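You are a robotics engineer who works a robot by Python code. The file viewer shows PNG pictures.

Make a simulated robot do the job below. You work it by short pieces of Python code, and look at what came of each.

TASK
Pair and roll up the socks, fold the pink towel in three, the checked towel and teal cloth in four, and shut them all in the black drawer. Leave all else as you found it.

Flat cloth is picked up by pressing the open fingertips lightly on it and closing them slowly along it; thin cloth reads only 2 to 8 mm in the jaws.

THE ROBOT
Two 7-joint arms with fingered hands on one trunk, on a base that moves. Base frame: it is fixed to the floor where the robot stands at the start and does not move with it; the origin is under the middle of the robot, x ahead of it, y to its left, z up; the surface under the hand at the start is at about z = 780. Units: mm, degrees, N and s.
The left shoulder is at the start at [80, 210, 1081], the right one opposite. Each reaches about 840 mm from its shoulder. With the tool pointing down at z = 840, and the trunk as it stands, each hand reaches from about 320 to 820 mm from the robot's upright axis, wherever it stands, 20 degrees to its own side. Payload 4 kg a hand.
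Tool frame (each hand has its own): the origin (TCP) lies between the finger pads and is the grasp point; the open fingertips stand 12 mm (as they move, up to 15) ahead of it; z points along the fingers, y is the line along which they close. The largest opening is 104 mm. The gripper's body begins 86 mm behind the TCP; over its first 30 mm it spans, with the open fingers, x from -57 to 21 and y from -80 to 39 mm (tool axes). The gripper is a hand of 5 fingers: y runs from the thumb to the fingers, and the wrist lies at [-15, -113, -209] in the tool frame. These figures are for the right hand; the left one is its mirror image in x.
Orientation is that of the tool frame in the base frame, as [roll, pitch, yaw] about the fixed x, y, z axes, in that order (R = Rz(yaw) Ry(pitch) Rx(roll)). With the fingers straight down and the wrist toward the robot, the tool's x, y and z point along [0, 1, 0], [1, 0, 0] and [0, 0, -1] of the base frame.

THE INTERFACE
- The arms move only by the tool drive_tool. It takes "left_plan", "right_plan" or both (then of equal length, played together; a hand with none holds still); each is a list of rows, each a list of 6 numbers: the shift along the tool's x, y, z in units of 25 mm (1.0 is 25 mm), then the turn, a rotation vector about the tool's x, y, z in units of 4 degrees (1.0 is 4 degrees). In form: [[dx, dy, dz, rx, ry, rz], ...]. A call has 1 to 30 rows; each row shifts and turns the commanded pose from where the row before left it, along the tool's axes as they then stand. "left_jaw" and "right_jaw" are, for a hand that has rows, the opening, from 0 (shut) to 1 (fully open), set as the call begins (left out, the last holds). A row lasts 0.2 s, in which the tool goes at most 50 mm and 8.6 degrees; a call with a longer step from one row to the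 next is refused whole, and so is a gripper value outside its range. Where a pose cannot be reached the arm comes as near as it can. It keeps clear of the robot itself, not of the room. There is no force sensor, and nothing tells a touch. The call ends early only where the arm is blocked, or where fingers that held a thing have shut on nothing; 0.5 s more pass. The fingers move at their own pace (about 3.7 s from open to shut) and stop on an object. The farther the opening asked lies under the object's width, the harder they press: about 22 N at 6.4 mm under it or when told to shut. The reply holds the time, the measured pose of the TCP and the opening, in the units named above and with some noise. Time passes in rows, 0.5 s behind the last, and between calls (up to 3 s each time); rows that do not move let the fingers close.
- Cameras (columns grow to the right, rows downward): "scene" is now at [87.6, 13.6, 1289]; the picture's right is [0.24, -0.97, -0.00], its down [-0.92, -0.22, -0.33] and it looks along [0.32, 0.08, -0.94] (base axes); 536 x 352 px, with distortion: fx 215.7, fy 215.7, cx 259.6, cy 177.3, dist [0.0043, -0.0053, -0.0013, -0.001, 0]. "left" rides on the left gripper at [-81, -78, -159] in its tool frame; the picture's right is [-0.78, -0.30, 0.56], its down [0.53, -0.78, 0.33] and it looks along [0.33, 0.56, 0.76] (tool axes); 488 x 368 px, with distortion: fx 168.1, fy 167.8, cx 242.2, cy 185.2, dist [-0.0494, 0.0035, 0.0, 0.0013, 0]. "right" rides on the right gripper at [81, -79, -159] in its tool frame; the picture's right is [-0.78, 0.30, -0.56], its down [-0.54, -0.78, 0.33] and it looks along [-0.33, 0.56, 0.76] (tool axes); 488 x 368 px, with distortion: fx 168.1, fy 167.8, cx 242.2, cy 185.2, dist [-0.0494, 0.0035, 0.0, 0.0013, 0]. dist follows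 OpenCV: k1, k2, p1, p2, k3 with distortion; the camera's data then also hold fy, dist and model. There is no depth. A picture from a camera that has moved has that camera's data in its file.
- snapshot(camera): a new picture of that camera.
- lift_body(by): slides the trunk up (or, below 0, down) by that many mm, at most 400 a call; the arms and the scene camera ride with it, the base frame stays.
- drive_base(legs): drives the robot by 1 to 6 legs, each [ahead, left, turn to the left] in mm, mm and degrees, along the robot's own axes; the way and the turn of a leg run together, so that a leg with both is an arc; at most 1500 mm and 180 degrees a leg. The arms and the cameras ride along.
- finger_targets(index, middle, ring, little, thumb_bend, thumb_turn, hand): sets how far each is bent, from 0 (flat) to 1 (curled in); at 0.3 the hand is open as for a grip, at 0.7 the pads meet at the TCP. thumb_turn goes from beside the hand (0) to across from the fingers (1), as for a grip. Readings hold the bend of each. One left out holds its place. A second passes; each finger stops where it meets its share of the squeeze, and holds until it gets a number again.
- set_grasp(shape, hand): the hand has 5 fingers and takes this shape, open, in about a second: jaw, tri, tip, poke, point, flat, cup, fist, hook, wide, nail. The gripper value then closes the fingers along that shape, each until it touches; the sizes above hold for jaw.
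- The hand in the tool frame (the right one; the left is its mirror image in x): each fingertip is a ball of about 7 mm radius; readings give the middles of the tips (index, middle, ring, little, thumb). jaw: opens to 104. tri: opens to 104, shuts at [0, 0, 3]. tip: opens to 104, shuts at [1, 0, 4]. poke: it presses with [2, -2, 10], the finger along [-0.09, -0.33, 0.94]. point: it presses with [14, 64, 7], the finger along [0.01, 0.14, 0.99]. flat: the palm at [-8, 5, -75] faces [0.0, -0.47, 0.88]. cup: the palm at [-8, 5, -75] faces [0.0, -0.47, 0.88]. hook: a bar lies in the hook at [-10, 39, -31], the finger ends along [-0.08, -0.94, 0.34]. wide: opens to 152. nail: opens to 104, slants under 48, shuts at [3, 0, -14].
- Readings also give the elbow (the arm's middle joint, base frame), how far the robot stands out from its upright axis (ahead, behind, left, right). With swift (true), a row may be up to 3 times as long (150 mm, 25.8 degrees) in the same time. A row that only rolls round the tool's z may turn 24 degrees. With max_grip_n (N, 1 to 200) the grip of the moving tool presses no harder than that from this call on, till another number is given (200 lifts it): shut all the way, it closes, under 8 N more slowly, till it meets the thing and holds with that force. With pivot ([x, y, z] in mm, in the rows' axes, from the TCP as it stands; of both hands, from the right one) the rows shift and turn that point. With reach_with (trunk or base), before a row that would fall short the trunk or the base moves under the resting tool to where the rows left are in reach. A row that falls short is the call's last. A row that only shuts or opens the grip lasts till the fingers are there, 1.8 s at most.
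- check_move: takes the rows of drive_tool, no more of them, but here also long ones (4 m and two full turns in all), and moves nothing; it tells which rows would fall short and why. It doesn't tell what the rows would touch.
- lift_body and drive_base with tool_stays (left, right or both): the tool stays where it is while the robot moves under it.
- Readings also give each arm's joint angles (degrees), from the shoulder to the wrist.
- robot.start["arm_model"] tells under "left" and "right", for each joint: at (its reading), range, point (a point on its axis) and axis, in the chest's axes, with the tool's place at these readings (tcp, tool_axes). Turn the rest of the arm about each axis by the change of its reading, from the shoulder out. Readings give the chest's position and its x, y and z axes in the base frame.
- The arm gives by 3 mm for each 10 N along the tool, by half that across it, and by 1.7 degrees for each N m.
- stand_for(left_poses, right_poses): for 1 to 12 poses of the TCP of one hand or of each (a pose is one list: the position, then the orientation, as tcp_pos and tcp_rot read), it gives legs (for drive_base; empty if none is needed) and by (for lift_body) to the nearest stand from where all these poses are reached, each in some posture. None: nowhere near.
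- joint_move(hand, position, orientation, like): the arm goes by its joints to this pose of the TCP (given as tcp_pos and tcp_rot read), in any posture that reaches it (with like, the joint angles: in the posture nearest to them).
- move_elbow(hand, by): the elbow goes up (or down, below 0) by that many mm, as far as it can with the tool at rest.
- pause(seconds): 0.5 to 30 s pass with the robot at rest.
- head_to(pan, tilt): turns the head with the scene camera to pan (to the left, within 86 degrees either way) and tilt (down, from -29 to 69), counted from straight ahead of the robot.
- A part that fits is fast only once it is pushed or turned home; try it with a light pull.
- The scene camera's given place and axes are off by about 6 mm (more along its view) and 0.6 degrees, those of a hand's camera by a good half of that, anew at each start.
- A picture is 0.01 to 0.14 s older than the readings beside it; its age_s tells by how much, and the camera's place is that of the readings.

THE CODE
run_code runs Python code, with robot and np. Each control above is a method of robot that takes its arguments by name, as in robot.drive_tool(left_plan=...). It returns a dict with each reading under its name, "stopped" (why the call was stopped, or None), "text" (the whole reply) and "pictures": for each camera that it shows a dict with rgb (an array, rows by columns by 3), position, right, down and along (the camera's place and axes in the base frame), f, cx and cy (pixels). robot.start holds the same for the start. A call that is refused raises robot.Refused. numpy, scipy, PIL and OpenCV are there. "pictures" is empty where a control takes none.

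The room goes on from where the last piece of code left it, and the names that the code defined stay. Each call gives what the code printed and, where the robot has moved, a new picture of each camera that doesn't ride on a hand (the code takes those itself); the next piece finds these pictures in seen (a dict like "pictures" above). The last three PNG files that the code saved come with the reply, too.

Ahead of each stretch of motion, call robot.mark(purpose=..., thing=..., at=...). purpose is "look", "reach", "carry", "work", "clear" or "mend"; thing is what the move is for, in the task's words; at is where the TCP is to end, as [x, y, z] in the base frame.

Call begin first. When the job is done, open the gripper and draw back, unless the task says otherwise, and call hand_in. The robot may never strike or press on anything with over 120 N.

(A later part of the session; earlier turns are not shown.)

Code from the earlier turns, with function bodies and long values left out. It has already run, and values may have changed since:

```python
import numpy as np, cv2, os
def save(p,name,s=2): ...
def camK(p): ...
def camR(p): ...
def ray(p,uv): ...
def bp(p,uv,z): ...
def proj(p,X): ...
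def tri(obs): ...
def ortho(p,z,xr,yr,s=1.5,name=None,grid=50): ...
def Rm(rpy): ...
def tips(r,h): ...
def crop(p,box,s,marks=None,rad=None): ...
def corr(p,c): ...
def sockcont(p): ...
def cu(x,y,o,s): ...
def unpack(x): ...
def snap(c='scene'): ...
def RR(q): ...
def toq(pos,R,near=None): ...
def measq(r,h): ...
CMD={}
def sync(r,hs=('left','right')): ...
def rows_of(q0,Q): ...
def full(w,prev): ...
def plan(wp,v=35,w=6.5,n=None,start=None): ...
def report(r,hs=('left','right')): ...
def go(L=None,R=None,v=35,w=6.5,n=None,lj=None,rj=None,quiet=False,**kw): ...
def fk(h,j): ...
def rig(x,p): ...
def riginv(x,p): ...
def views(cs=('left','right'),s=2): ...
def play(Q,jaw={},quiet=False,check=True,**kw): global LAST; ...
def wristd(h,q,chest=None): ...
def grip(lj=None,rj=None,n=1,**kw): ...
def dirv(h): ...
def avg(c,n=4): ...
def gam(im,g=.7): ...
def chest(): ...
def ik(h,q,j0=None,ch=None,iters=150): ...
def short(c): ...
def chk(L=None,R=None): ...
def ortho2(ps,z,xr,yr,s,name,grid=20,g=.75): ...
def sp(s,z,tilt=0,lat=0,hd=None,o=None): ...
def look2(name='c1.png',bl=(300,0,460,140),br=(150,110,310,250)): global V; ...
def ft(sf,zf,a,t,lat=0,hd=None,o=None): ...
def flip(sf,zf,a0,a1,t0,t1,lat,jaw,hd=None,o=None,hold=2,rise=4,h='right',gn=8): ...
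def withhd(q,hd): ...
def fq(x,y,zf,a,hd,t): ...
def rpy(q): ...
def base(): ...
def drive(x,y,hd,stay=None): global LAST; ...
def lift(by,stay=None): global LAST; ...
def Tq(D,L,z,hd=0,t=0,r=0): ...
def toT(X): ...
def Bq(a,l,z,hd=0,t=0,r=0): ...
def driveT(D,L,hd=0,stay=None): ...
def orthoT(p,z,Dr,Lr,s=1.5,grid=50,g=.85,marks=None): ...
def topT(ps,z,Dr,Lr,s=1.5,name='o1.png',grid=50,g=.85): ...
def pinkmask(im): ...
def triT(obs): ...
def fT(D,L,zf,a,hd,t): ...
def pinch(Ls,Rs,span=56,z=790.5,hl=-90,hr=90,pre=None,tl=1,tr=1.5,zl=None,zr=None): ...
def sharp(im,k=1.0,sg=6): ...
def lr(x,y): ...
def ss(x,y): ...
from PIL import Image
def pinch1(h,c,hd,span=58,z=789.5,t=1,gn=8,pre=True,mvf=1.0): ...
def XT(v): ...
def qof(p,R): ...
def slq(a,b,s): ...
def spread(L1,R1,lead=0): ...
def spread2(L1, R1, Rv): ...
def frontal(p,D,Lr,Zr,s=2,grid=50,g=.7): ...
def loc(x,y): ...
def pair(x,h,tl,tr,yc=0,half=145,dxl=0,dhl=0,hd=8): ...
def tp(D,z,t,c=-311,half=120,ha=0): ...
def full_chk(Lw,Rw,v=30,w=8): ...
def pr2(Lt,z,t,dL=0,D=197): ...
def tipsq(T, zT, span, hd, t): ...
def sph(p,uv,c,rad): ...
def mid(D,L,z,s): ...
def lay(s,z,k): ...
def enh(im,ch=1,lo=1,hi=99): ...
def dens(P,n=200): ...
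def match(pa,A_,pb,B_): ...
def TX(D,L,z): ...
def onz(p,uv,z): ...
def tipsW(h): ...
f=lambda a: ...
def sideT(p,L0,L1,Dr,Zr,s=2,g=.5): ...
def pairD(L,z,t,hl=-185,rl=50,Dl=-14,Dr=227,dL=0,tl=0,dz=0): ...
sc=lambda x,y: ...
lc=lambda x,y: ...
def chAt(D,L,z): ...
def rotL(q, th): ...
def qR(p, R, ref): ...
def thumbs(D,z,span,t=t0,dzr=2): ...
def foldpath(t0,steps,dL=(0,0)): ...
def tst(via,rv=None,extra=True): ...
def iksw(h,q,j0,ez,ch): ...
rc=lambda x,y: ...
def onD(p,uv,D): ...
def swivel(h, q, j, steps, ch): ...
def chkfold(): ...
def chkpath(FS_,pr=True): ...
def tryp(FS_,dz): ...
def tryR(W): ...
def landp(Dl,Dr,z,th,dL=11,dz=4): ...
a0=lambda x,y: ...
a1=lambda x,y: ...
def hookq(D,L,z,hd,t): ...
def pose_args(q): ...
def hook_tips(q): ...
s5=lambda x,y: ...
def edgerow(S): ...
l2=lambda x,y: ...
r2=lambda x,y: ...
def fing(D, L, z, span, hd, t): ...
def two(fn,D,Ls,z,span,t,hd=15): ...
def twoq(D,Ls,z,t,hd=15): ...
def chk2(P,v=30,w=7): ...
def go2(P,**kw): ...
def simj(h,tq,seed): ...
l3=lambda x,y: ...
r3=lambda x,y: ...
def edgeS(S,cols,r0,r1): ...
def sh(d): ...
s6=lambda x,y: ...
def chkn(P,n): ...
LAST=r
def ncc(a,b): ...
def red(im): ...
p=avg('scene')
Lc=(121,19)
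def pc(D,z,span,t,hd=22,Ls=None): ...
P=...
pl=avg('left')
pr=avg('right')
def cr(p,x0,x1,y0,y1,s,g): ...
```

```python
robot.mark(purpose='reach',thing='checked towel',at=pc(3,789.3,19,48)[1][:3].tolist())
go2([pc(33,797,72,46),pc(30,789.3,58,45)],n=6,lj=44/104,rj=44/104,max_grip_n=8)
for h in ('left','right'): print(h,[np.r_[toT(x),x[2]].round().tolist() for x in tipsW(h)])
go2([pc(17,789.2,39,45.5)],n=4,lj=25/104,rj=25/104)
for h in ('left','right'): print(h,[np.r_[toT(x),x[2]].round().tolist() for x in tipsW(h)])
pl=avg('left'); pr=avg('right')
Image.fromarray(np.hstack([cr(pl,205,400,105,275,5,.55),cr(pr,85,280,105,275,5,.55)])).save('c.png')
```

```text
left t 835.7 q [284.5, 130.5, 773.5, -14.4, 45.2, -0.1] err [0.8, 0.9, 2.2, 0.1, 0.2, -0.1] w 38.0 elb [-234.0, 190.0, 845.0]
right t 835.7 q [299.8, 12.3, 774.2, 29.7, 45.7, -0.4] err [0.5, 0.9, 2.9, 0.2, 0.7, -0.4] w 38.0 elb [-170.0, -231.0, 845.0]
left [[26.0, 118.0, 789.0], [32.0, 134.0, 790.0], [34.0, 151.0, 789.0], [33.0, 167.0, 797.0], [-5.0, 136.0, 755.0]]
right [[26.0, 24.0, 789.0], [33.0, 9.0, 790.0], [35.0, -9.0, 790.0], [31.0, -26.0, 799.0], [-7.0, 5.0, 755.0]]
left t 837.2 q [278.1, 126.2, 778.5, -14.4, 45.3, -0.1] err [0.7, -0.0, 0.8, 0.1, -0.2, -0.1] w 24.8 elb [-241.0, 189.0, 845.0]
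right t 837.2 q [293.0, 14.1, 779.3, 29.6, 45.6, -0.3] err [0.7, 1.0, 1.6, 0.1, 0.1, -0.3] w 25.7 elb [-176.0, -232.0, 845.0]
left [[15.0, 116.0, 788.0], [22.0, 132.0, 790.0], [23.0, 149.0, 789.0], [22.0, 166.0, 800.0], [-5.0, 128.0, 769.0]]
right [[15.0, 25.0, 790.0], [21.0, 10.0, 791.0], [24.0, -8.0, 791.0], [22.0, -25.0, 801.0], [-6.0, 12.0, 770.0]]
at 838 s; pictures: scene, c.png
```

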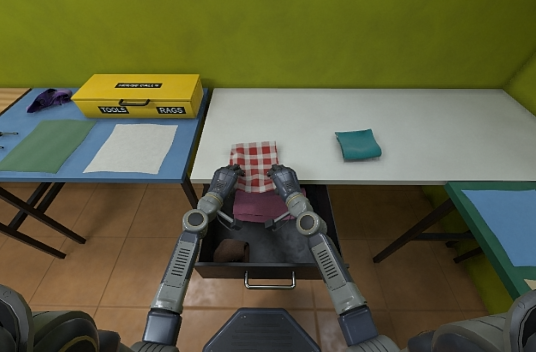

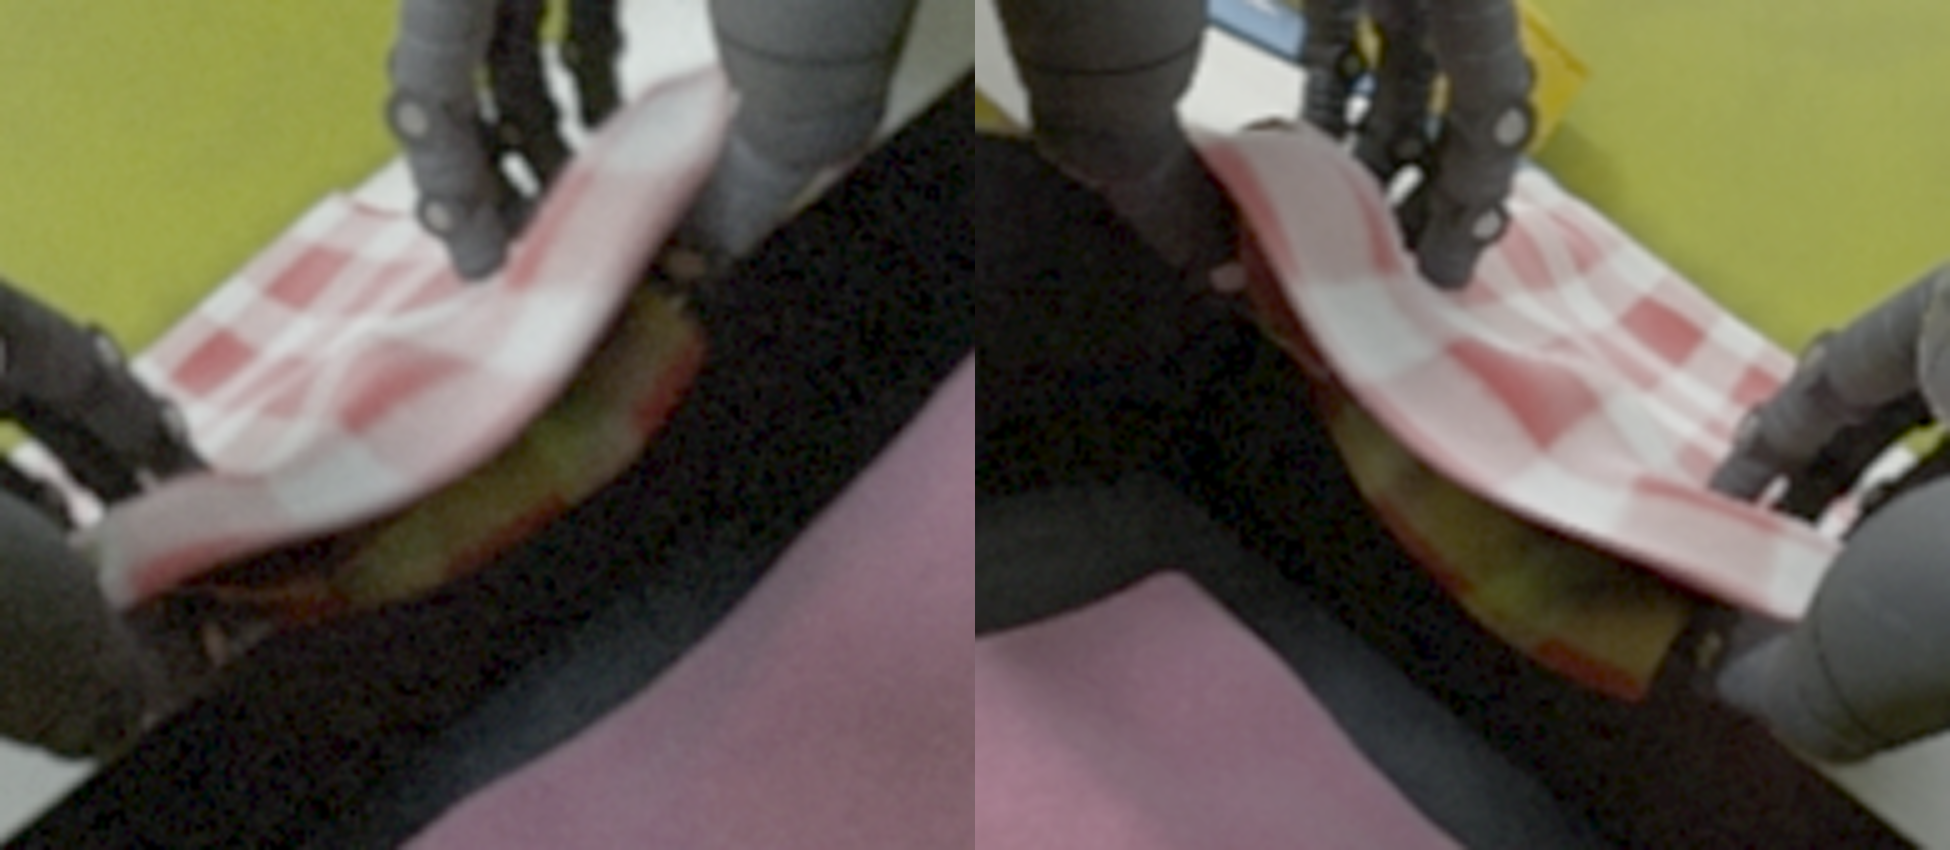

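```python
go2([pc(3,789.6,19,48),pc(0.5,789.8,16,49)],n=6,lj=0,rj=0,max_grip_n=8)
for h in ('left','right'): print(h,[np.r_[toT(x),x[2]].round().tolist() for x in tipsW(h)])
pl=avg('left'); pr=avg('right'); p=avg('scene')
Image.fromarray(np.hstack([cr(pl,205,400,105,275,5,.5),cr(pr,85,280,105,275,5,.5)])).save('c.png')
topT([p],785,(-100,230),(-70,210),s=2.6,g=.9)
```

```text
left t 840.0 q [269.6, 122.7, 785.6, -14.7, 48.7, 0.2] err [0.5, 0.7, -0.5, -0.2, -0.3, 0.2] w 13.2 elb [-253.0, 187.0, 846.0]
right t 840.0 q [283.3, 16.1, 785.5, 29.9, 48.8, -0.5] err [0.2, 1.1, -0.6, 0.4, -0.2, -0.5] w 11.6 elb [-187.0, -235.0, 845.0]
left [[1.0, 116.0, 792.0], [8.0, 130.0, 793.0], [10.0, 149.0, 791.0], [7.0, 166.0, 801.0], [-12.0, 127.0, 775.0]]
right [[1.0, 26.0, 791.0], [6.0, 10.0, 792.0], [10.0, -6.0, 792.0], [7.0, -24.0, 800.0], [-12.0, 16.0, 778.0]]
at 840 s; pictures: scene, c.png, o1.png
```

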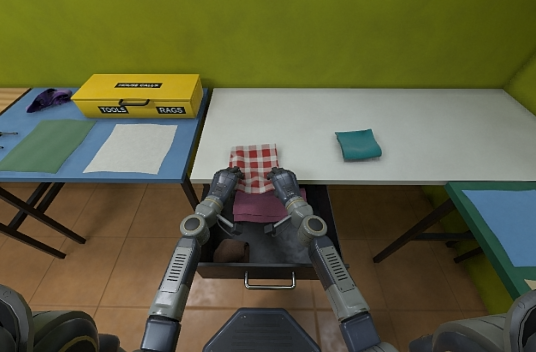

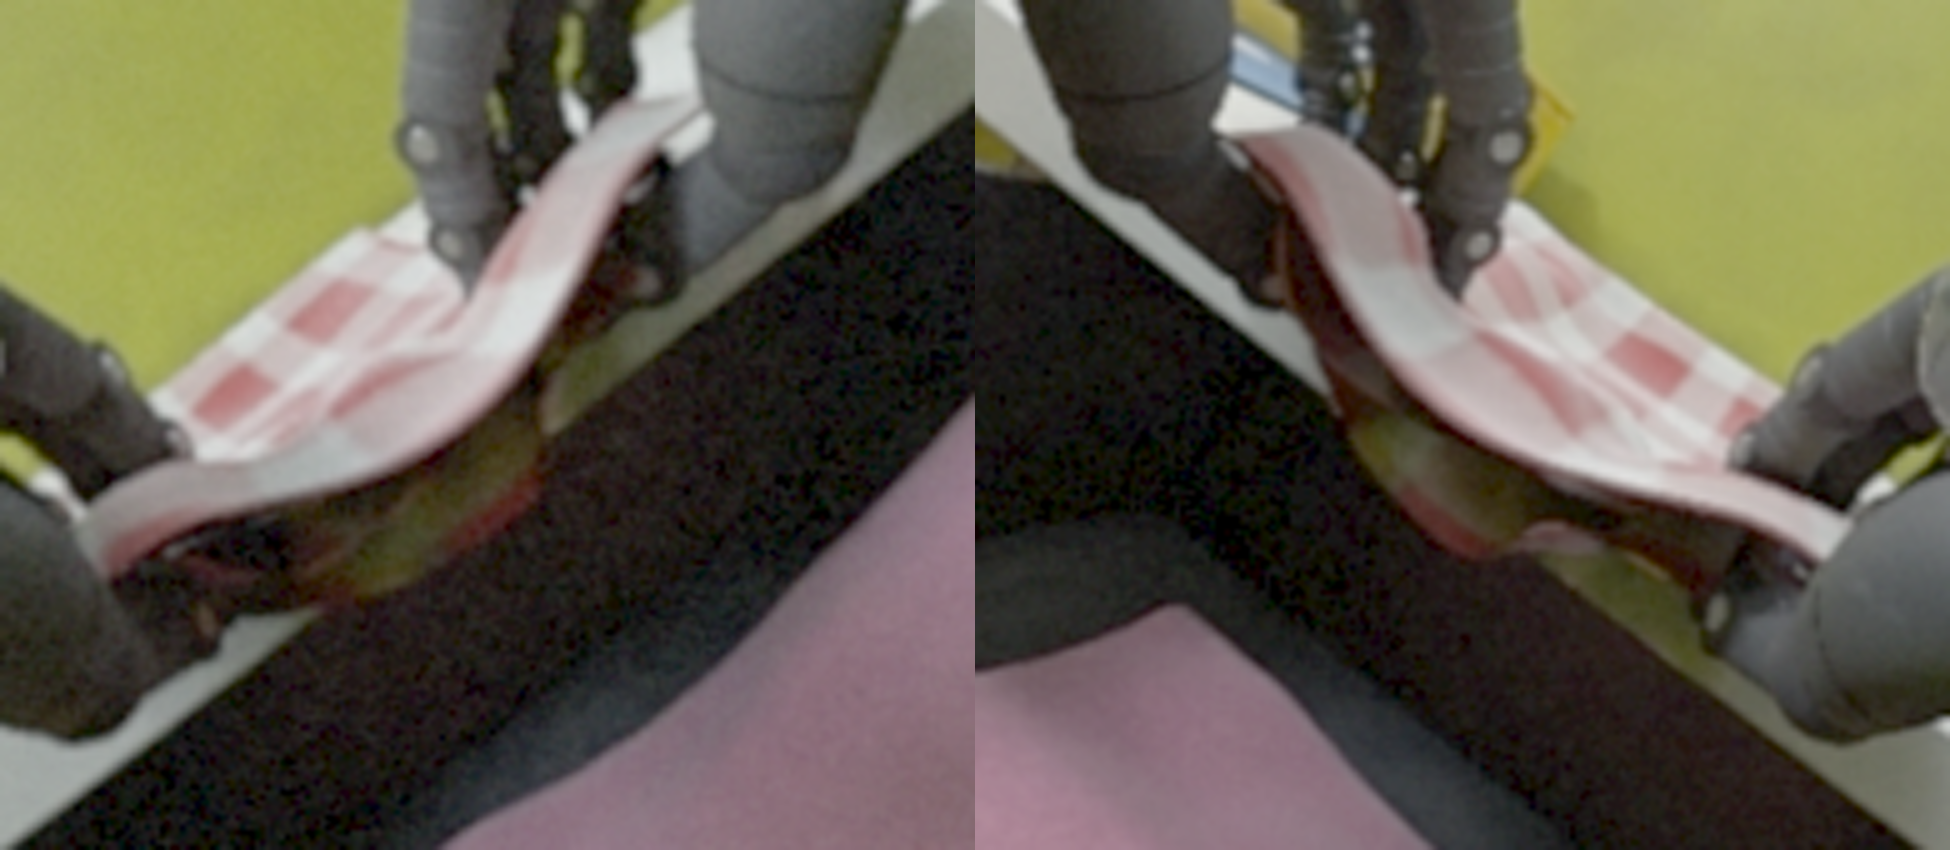

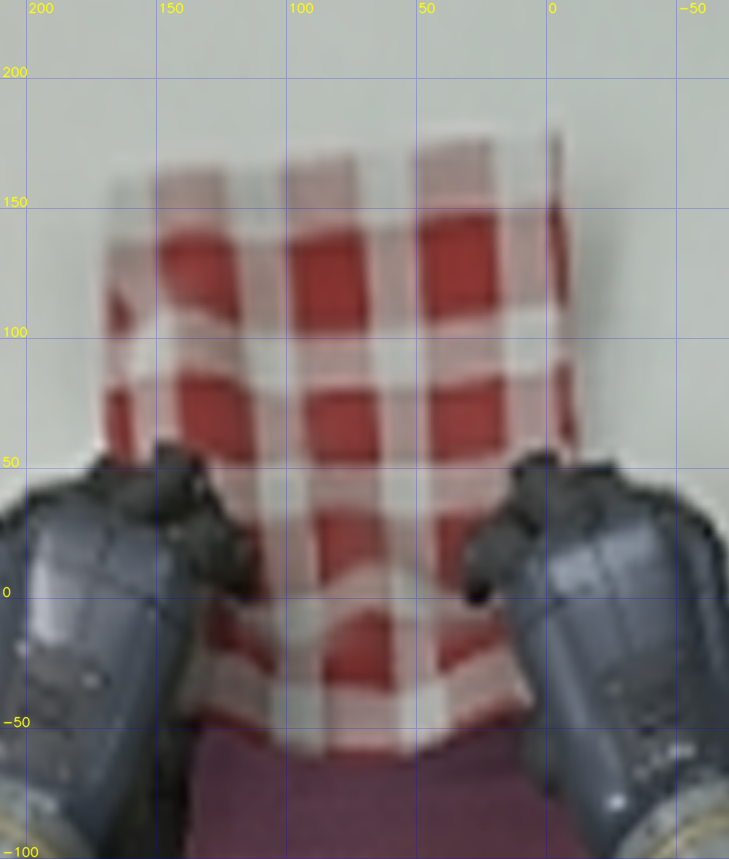

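```python
L0=[toT(CMD[h][:3])[1] for h in ('left','right')]; print(L0)
def cq(D,dL,z,t,hd=22,r=0): return Tq(D,L0[0]+dL,z,-hd,t,-r),Tq(D,L0[1]+dL,z,hd,t,r)
P=[cq(-16,0,812,47),cq(-42,-4,862,44),cq(-72,-25,905,41),cq(-92,-60,905,40),cq(-82,-80,860,41)]
print(chk2(P,18,6))
robot.mark(purpose='carry',thing='checked towel',at=cq(-175,-80,638,0)[1][:3].tolist())
go2(P,v=[10,16,18,16,16],w=6)
print(LAST['left_joint angles'],LAST['right_joint angles'])
V=views()
p=avg('scene'); Image.fromarray(cr(p,170,350,130,290,6,.75)).save('c.png')
```

```text
[np.float64(123.95562945046872), np.float64(16.044370549531298)]
13 ['every row is in reach']
True
left t 844.0 q [205.5, 33.3, 859.5, -14.3, 41.1, -0.3] err [0.5, 0.4, -0.5, 0.2, 0.1, -0.3] w 5.9 elb [-280.0, 191.0, 850.0]
right t 844.0 q [219.3, -73.5, 858.3, 29.5, 40.8, -0.3] err [0.3, 0.6, -1.7, -0.0, -0.2, -0.3] w 8.9 elb [-253.0, -240.0, 856.0]
[-0.7, -6.9, -25.6, 110.5, -10.7, -26.3, 7.8] [-0.8, -12.3, -0.7, 115.2, 39.5, -32.1, -39.8]
at 847 s; pictures: scene, hands.png, c.png
```

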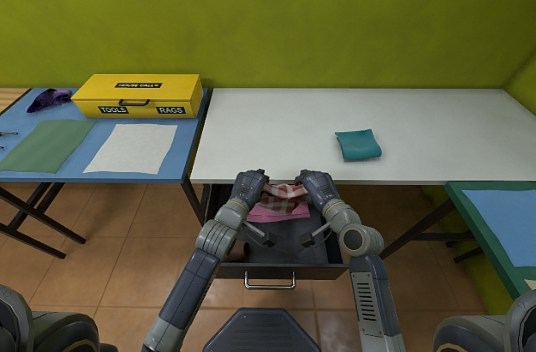

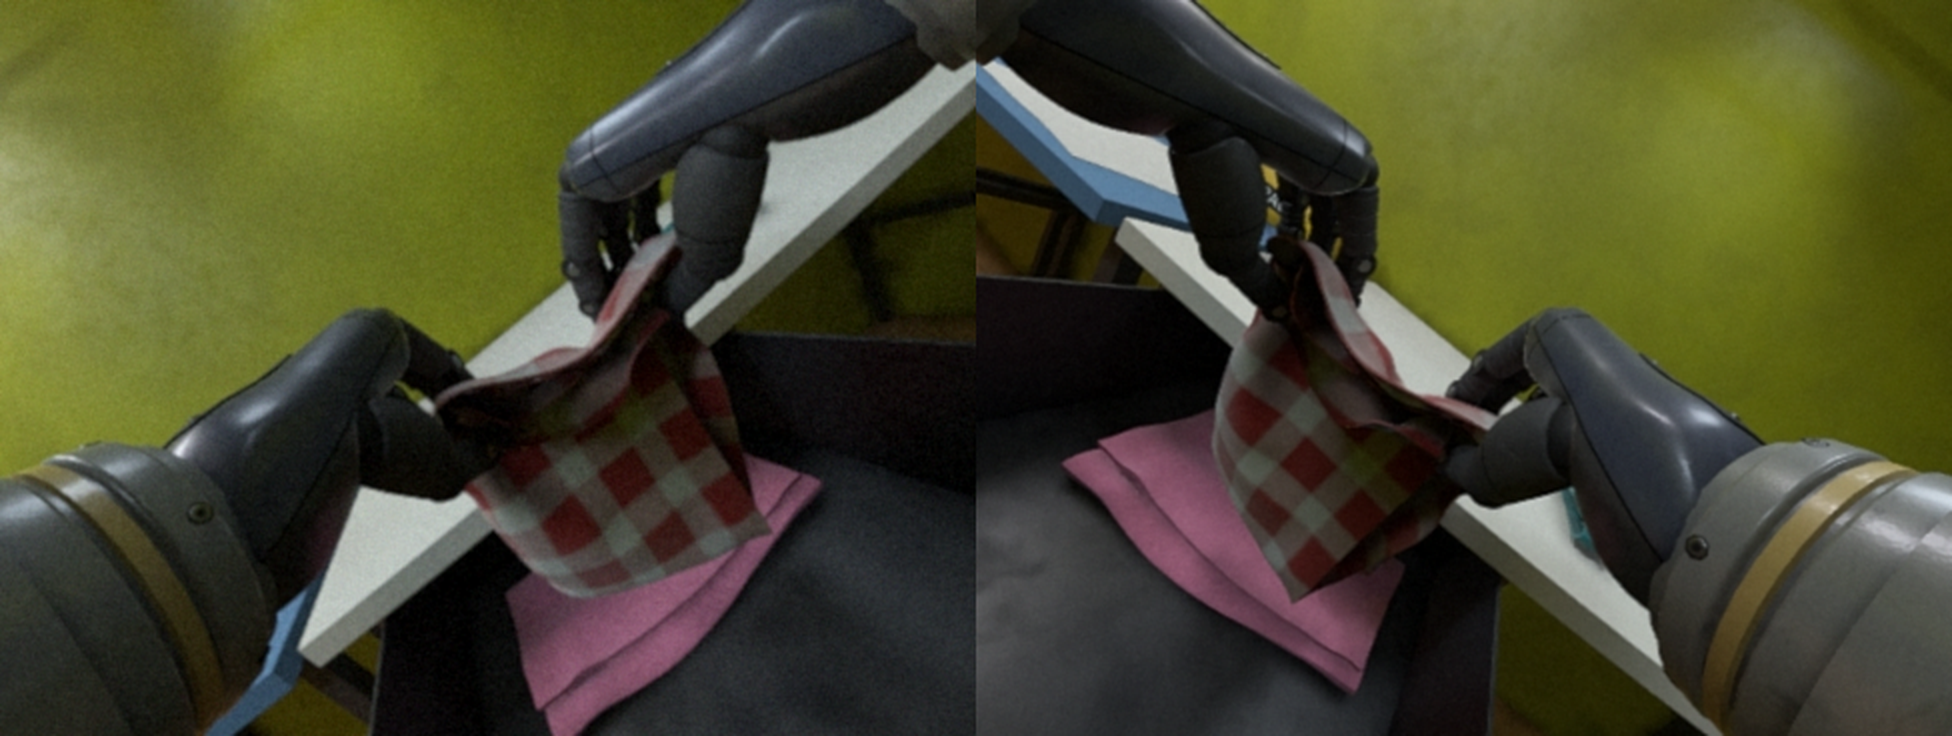

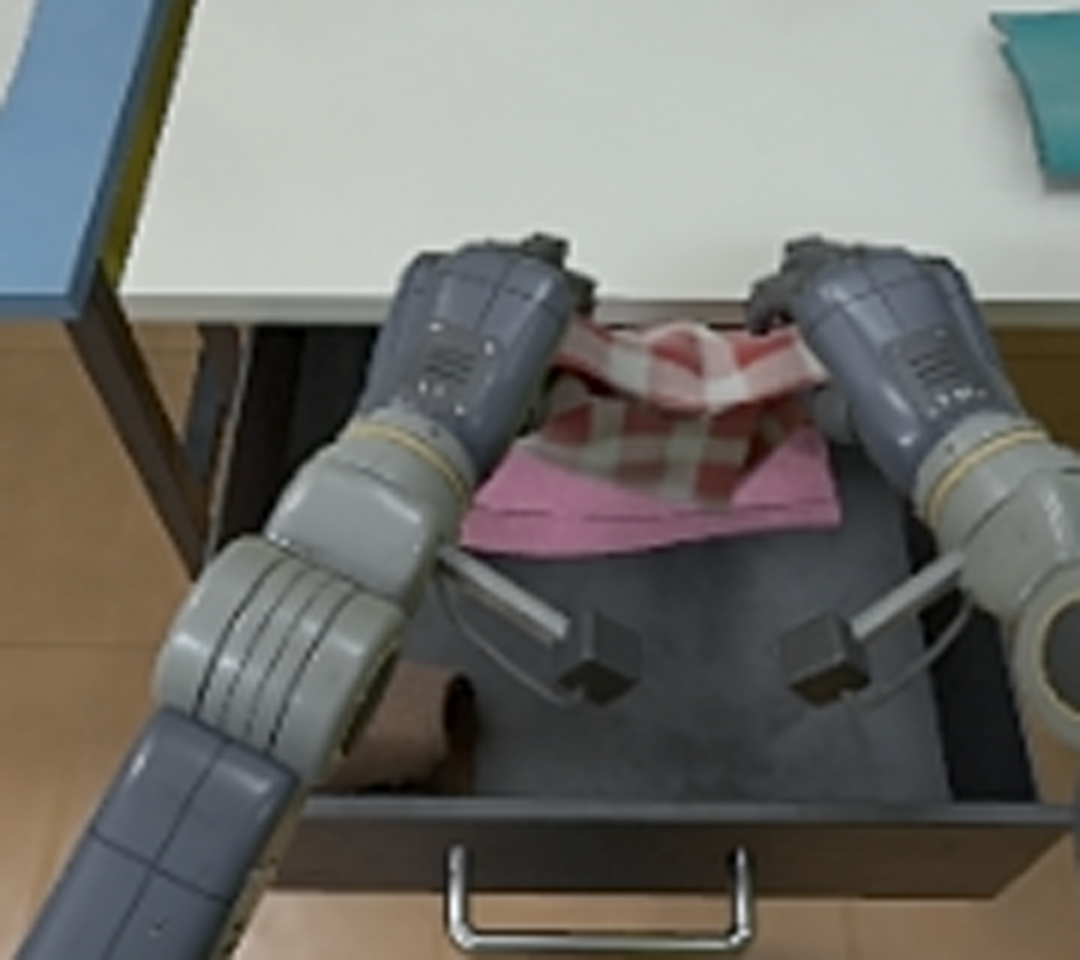

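```python
pl=avg('left'); pr=avg('right')
Image.fromarray(np.hstack([cr(pl,215,410,115,315,5,.5),cr(pr,85,280,115,315,5,.5)])).save('c.png')
print(triT([(pl,(385,266)),(pr,(158,300.5)),(p,(291.3,214.2))]))
```

```text
(array([-96.9, -55. , 698. ]), array([10.6,  5.4,  1.6]))
at 847 s; pictures: c.png
```

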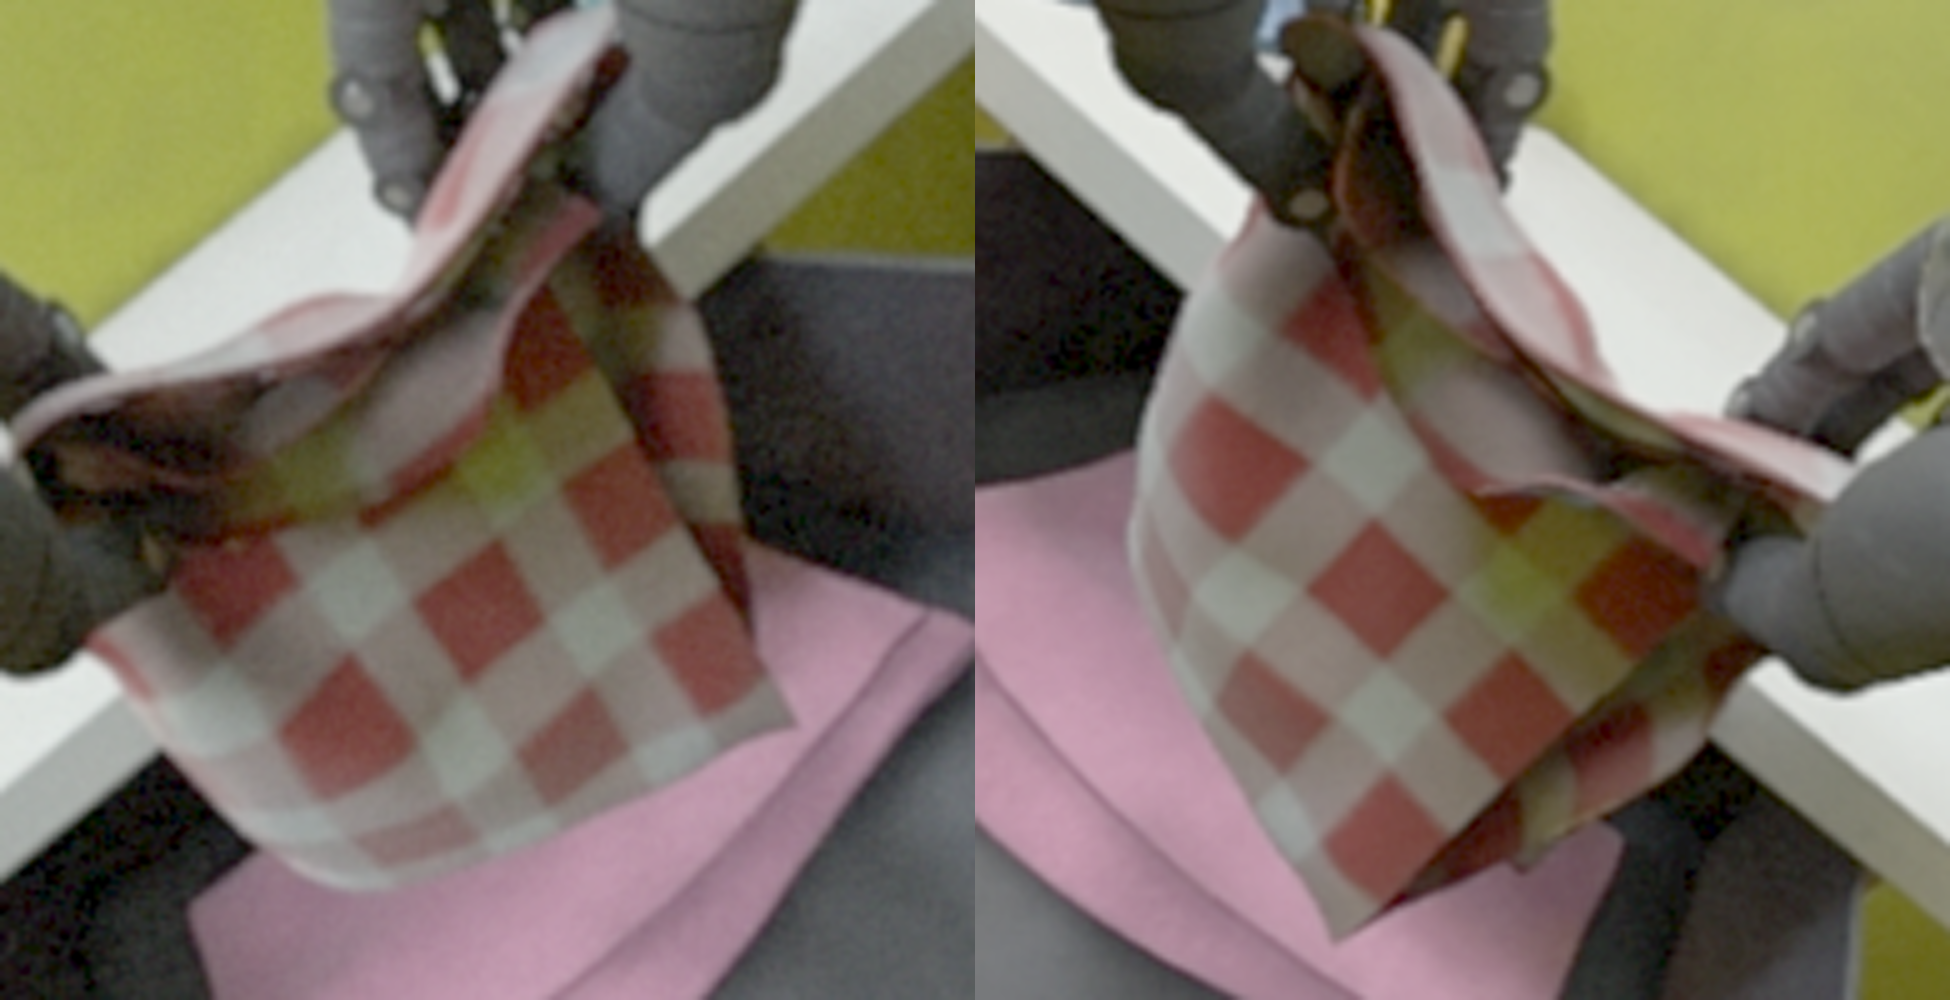

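```python
p=avg('scene'); Image.fromarray(cr(p,235,325,165,230,14,.65)).save('c.png')
L_=lambda x,y:(215+x/5,115+y/5); R_=lambda x,y:(85+(x-975)/5,115+y/5)
for n,a,b in [('low corner',(795,725),(1340,942)),('top corner',(595,210),(1715,570)),('red mid',(480,610),(1378,585)),('red left',(345,725),(1238,468)),('red right',(620,510),(1508,720)),('red low mid',(585,745),(1275,705)),('red low left',(410,838),(1160,600))]:
    print(n,triT([(pl,L_(*a)),(pr,R_(*b))]))
for h in ('left','right'): print(h,[np.r_[toT(x),x[2]].round().tolist() for x in tipsW(h)])
```

```text
low corner (array([-86.3, -55.8, 687.3]), array([0.7, 0.7]))
top corner (array([-114.2,  -64.1,  857.8]), array([0.9, 0.9]))
red mid (array([-79.8,  -5.4, 778.7]), array([0.9, 0.9]))
red left (array([-86.6,  38.7, 783.6]), array([0.6, 0.6]))
red right (array([-73.4, -52.7, 768.1]), array([0.6, 0.6]))
red low mid (array([-90.8,  -4.2, 738.3]), array([2., 2.]))
red low left (array([-67.7,  46.3, 720.8]), array([2.2, 2.2]))
left [[-75.0, 35.0, 862.0], [-68.0, 51.0, 863.0], [-68.0, 69.0, 861.0], [-68.0, 86.0, 872.0], [-87.0, 45.0, 853.0]]
right [[-76.0, -55.0, 861.0], [-70.0, -71.0, 862.0], [-67.0, -88.0, 860.0], [-68.0, -104.0, 871.0], [-88.0, -65.0, 850.0]]
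at 847 s; pictures: c.png
```

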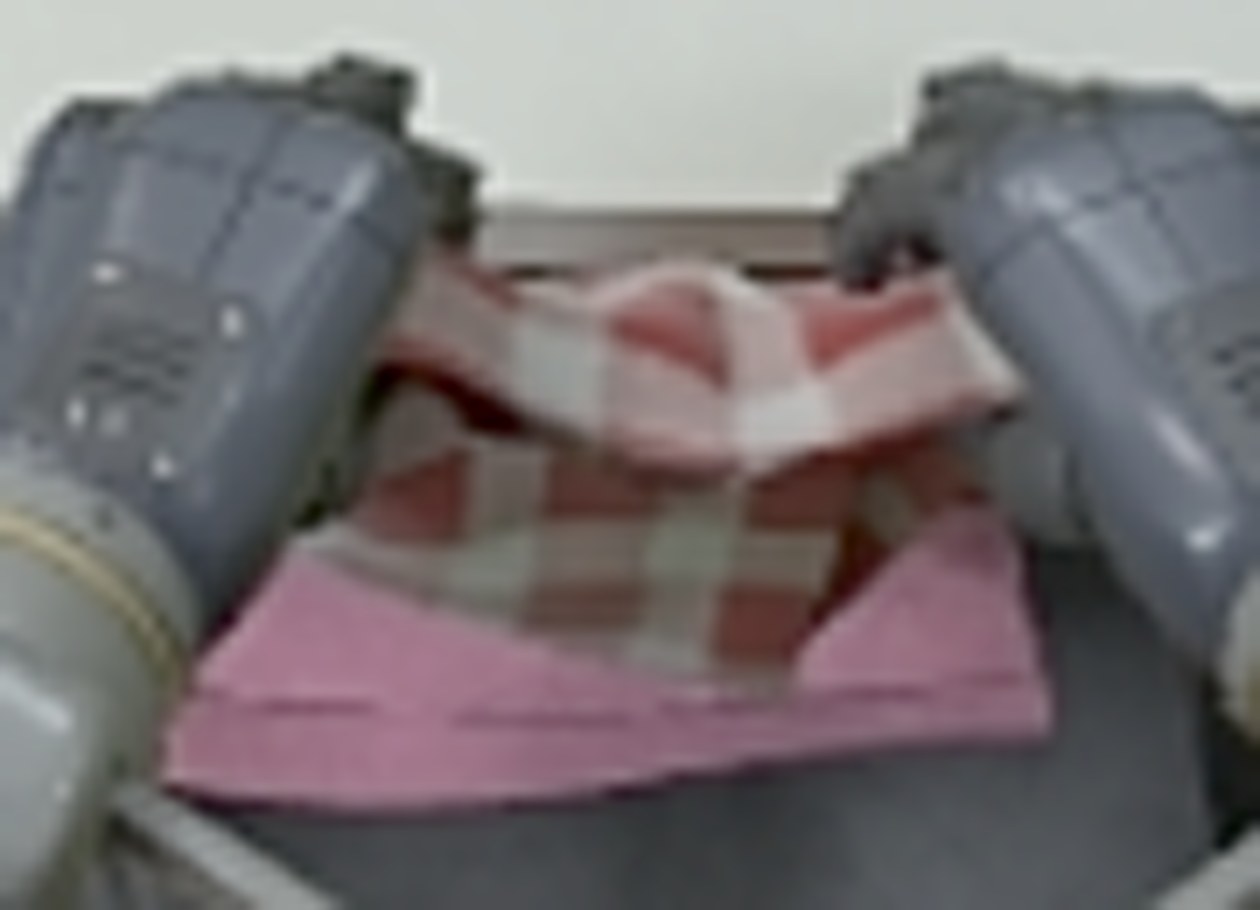

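```python
P1=[cq(-150,-83,850,32),cq(-215,-85,828,22,23,1),cq(-240,-85,805,16,24,2)]
P2=[cq(-236,-85,785,14,24,2),cq(-195,-85,735,12,24,3),cq(-140,-85,682,10,24,3),cq(-95,-85,648,6,25,4),cq(-78,-85,638,2,25,5)]
print(chk2(P1,18,6)); print(chk2(P1+P2,18,6))
ch=chest()
for h,i in (('left',0),('right',1)):
    j=None
    for q in P1+P2:
        j,e,pts=ik(h,q[i],j0=j); print(h,j.round(),round(e,1),np.r_[toT(pts[3]),pts[3][2]].round())
```

```text
10 ['every row is in reach']
True
23 ['every row is in reach']
True
left [ -3. -15. -30. 120. -19. -39.  12.] 0.0 [-581.  270.  859.]
left [ -5. -22. -33. 126. -22. -49.  13.] 0.0 [-615.  278.  873.]
left [ -6. -24. -33. 126. -20. -52.  11.] 0.0 [-624.  279.  877.]
left [ -5. -22. -32. 122. -19. -52.  11.] 0.0 [-618.  277.  875.]
left [ -3. -15. -29. 110.  -9. -48.   7.] 0.0 [-584.  269.  860.]
left [ -1.  -4. -27.  94.  -3. -43.   6.] 0.0 [-529.  265.  848.]
left [ -1.   7. -27.  79.   5. -43.   3.] 0.0 [-470.  263.  846.]
left [ -2.  13. -27.  73.   9. -45.   3.] 0.0 [-438.  262.  849.]
right [ -0. -22.  -2. 126.  29. -40. -31.] 0.0 [-622. -167.  875.]
right [ -0. -32.  -2. 133.  25. -47. -29.] 0.0 [-667. -167.  902.]
right [ -1. -34.  -2. 133.  23. -51. -29.] 0.0 [-676. -168.  909.]
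right [ -1. -33.  -3. 130.  22. -51. -28.] 0.0 [-668. -168.  903.]
right [ -0. -22.  -2. 116.  24. -50. -29.] 0.0 [-623. -167.  875.]
right [ -0. -11.  -2.  99.  24. -47. -31.] 0.0 [-565. -167.  854.]
right [ -0.   1.  -2.  85.  25. -49. -31.] 0.0 [-505. -166.  845.]
right [ -1.   7.  -2.  78.  23. -52. -29.] 0.0 [-473. -166.  845.]
at 847 s; pictures: scene
```

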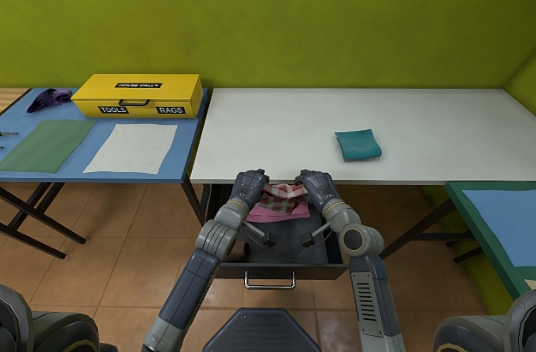

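```python
robot.mark(purpose='carry',thing='checked towel',at=P2[-1][1][:3].tolist())
go2(P1,v=[17,15,10],w=5)
print(LAST['left_joint angles'],LAST['right_joint angles'])
V=views()
p=avg('scene'); Image.fromarray(cr(p,170,350,170,330,6,.7)).save('c.png')
```

```text
left t 850.6 q [48.7, 7.9, 804.8, -16.5, 16.0, -2.2] err [-0.3, 0.6, -0.2, 0.0, -0.0, -0.2] w 5.9 elb [-365.0, 195.0, 879.0]
right t 850.6 q [63.4, -99.7, 804.5, 31.6, 15.7, 2.0] err [0.3, -0.0, -0.5, 0.1, -0.3, -0.0] w 8.9 elb [-356.0, -252.0, 910.0]
[-5.4, -24.4, -33.2, 125.9, -20.2, -51.9, 10.7] [0.1, -34.6, -2.7, 133.3, 23.2, -51.3, -29.0]
at 851 s; pictures: scene, hands.png, c.png
```

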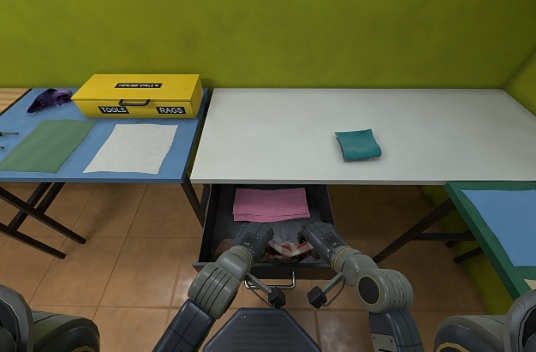

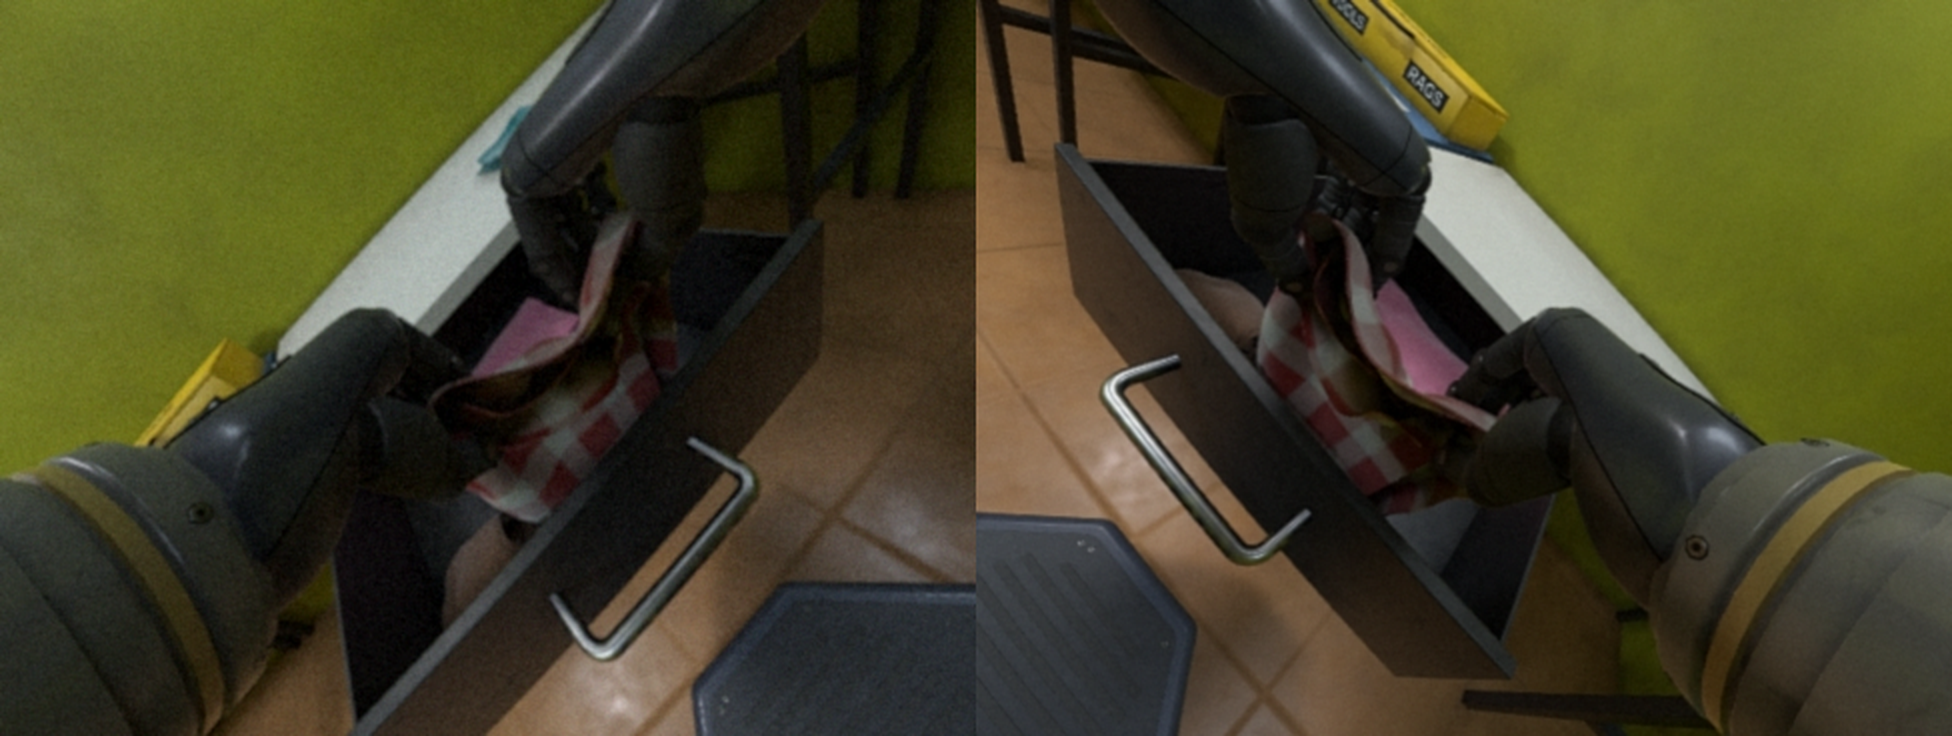

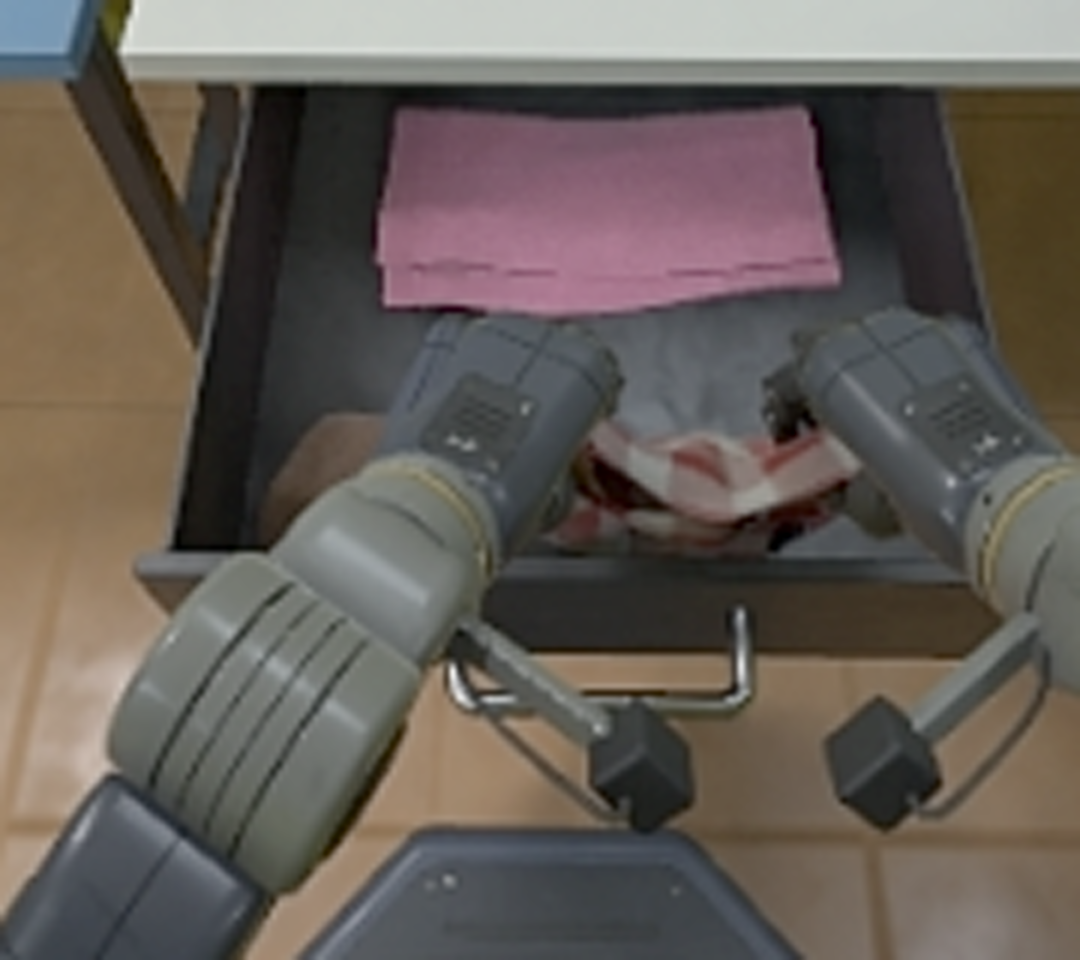

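```python
P2=[cq(-232,-85,787,14,24,2),cq(-208,-85,772,13,24,3),cq(-178,-85,748,12,24,3),cq(-145,-85,712,10,24,3)]
go2(P2,v=[9,12,13,13],w=5)
print(LAST['left_joint angles'],LAST['right_joint angles'])
pl=avg('left'); pr=avg('right')
Image.fromarray(np.hstack([cr(pl,205,425,105,345,4.4,.5),cr(pr,65,285,105,345,4.4,.5)])).save('h.png')
p=avg('scene'); Image.fromarray(cr(p,190,330,170,290,7,.65)).save('c.png')
```

```text
left t 853.7 q [143.8, 21.0, 712.0, -16.4, 10.1, -3.0] err [0.6, 1.3, 0.0, 0.1, 0.1, -0.0] w 5.9 elb [-269.0, 194.0, 848.0]
right t 853.7 q [157.8, -87.5, 710.7, 31.5, 9.9, 3.1] err [0.6, -0.2, -1.3, -0.0, -0.1, 0.1] w 8.9 elb [-249.0, -238.0, 855.0]
[-1.4, -4.8, -27.4, 100.0, -3.6, -48.5, 5.9] [0.3, -11.3, -2.9, 105.4, 22.4, -52.2, -28.0]
at 854 s; pictures: scene, h.png, c.png
```

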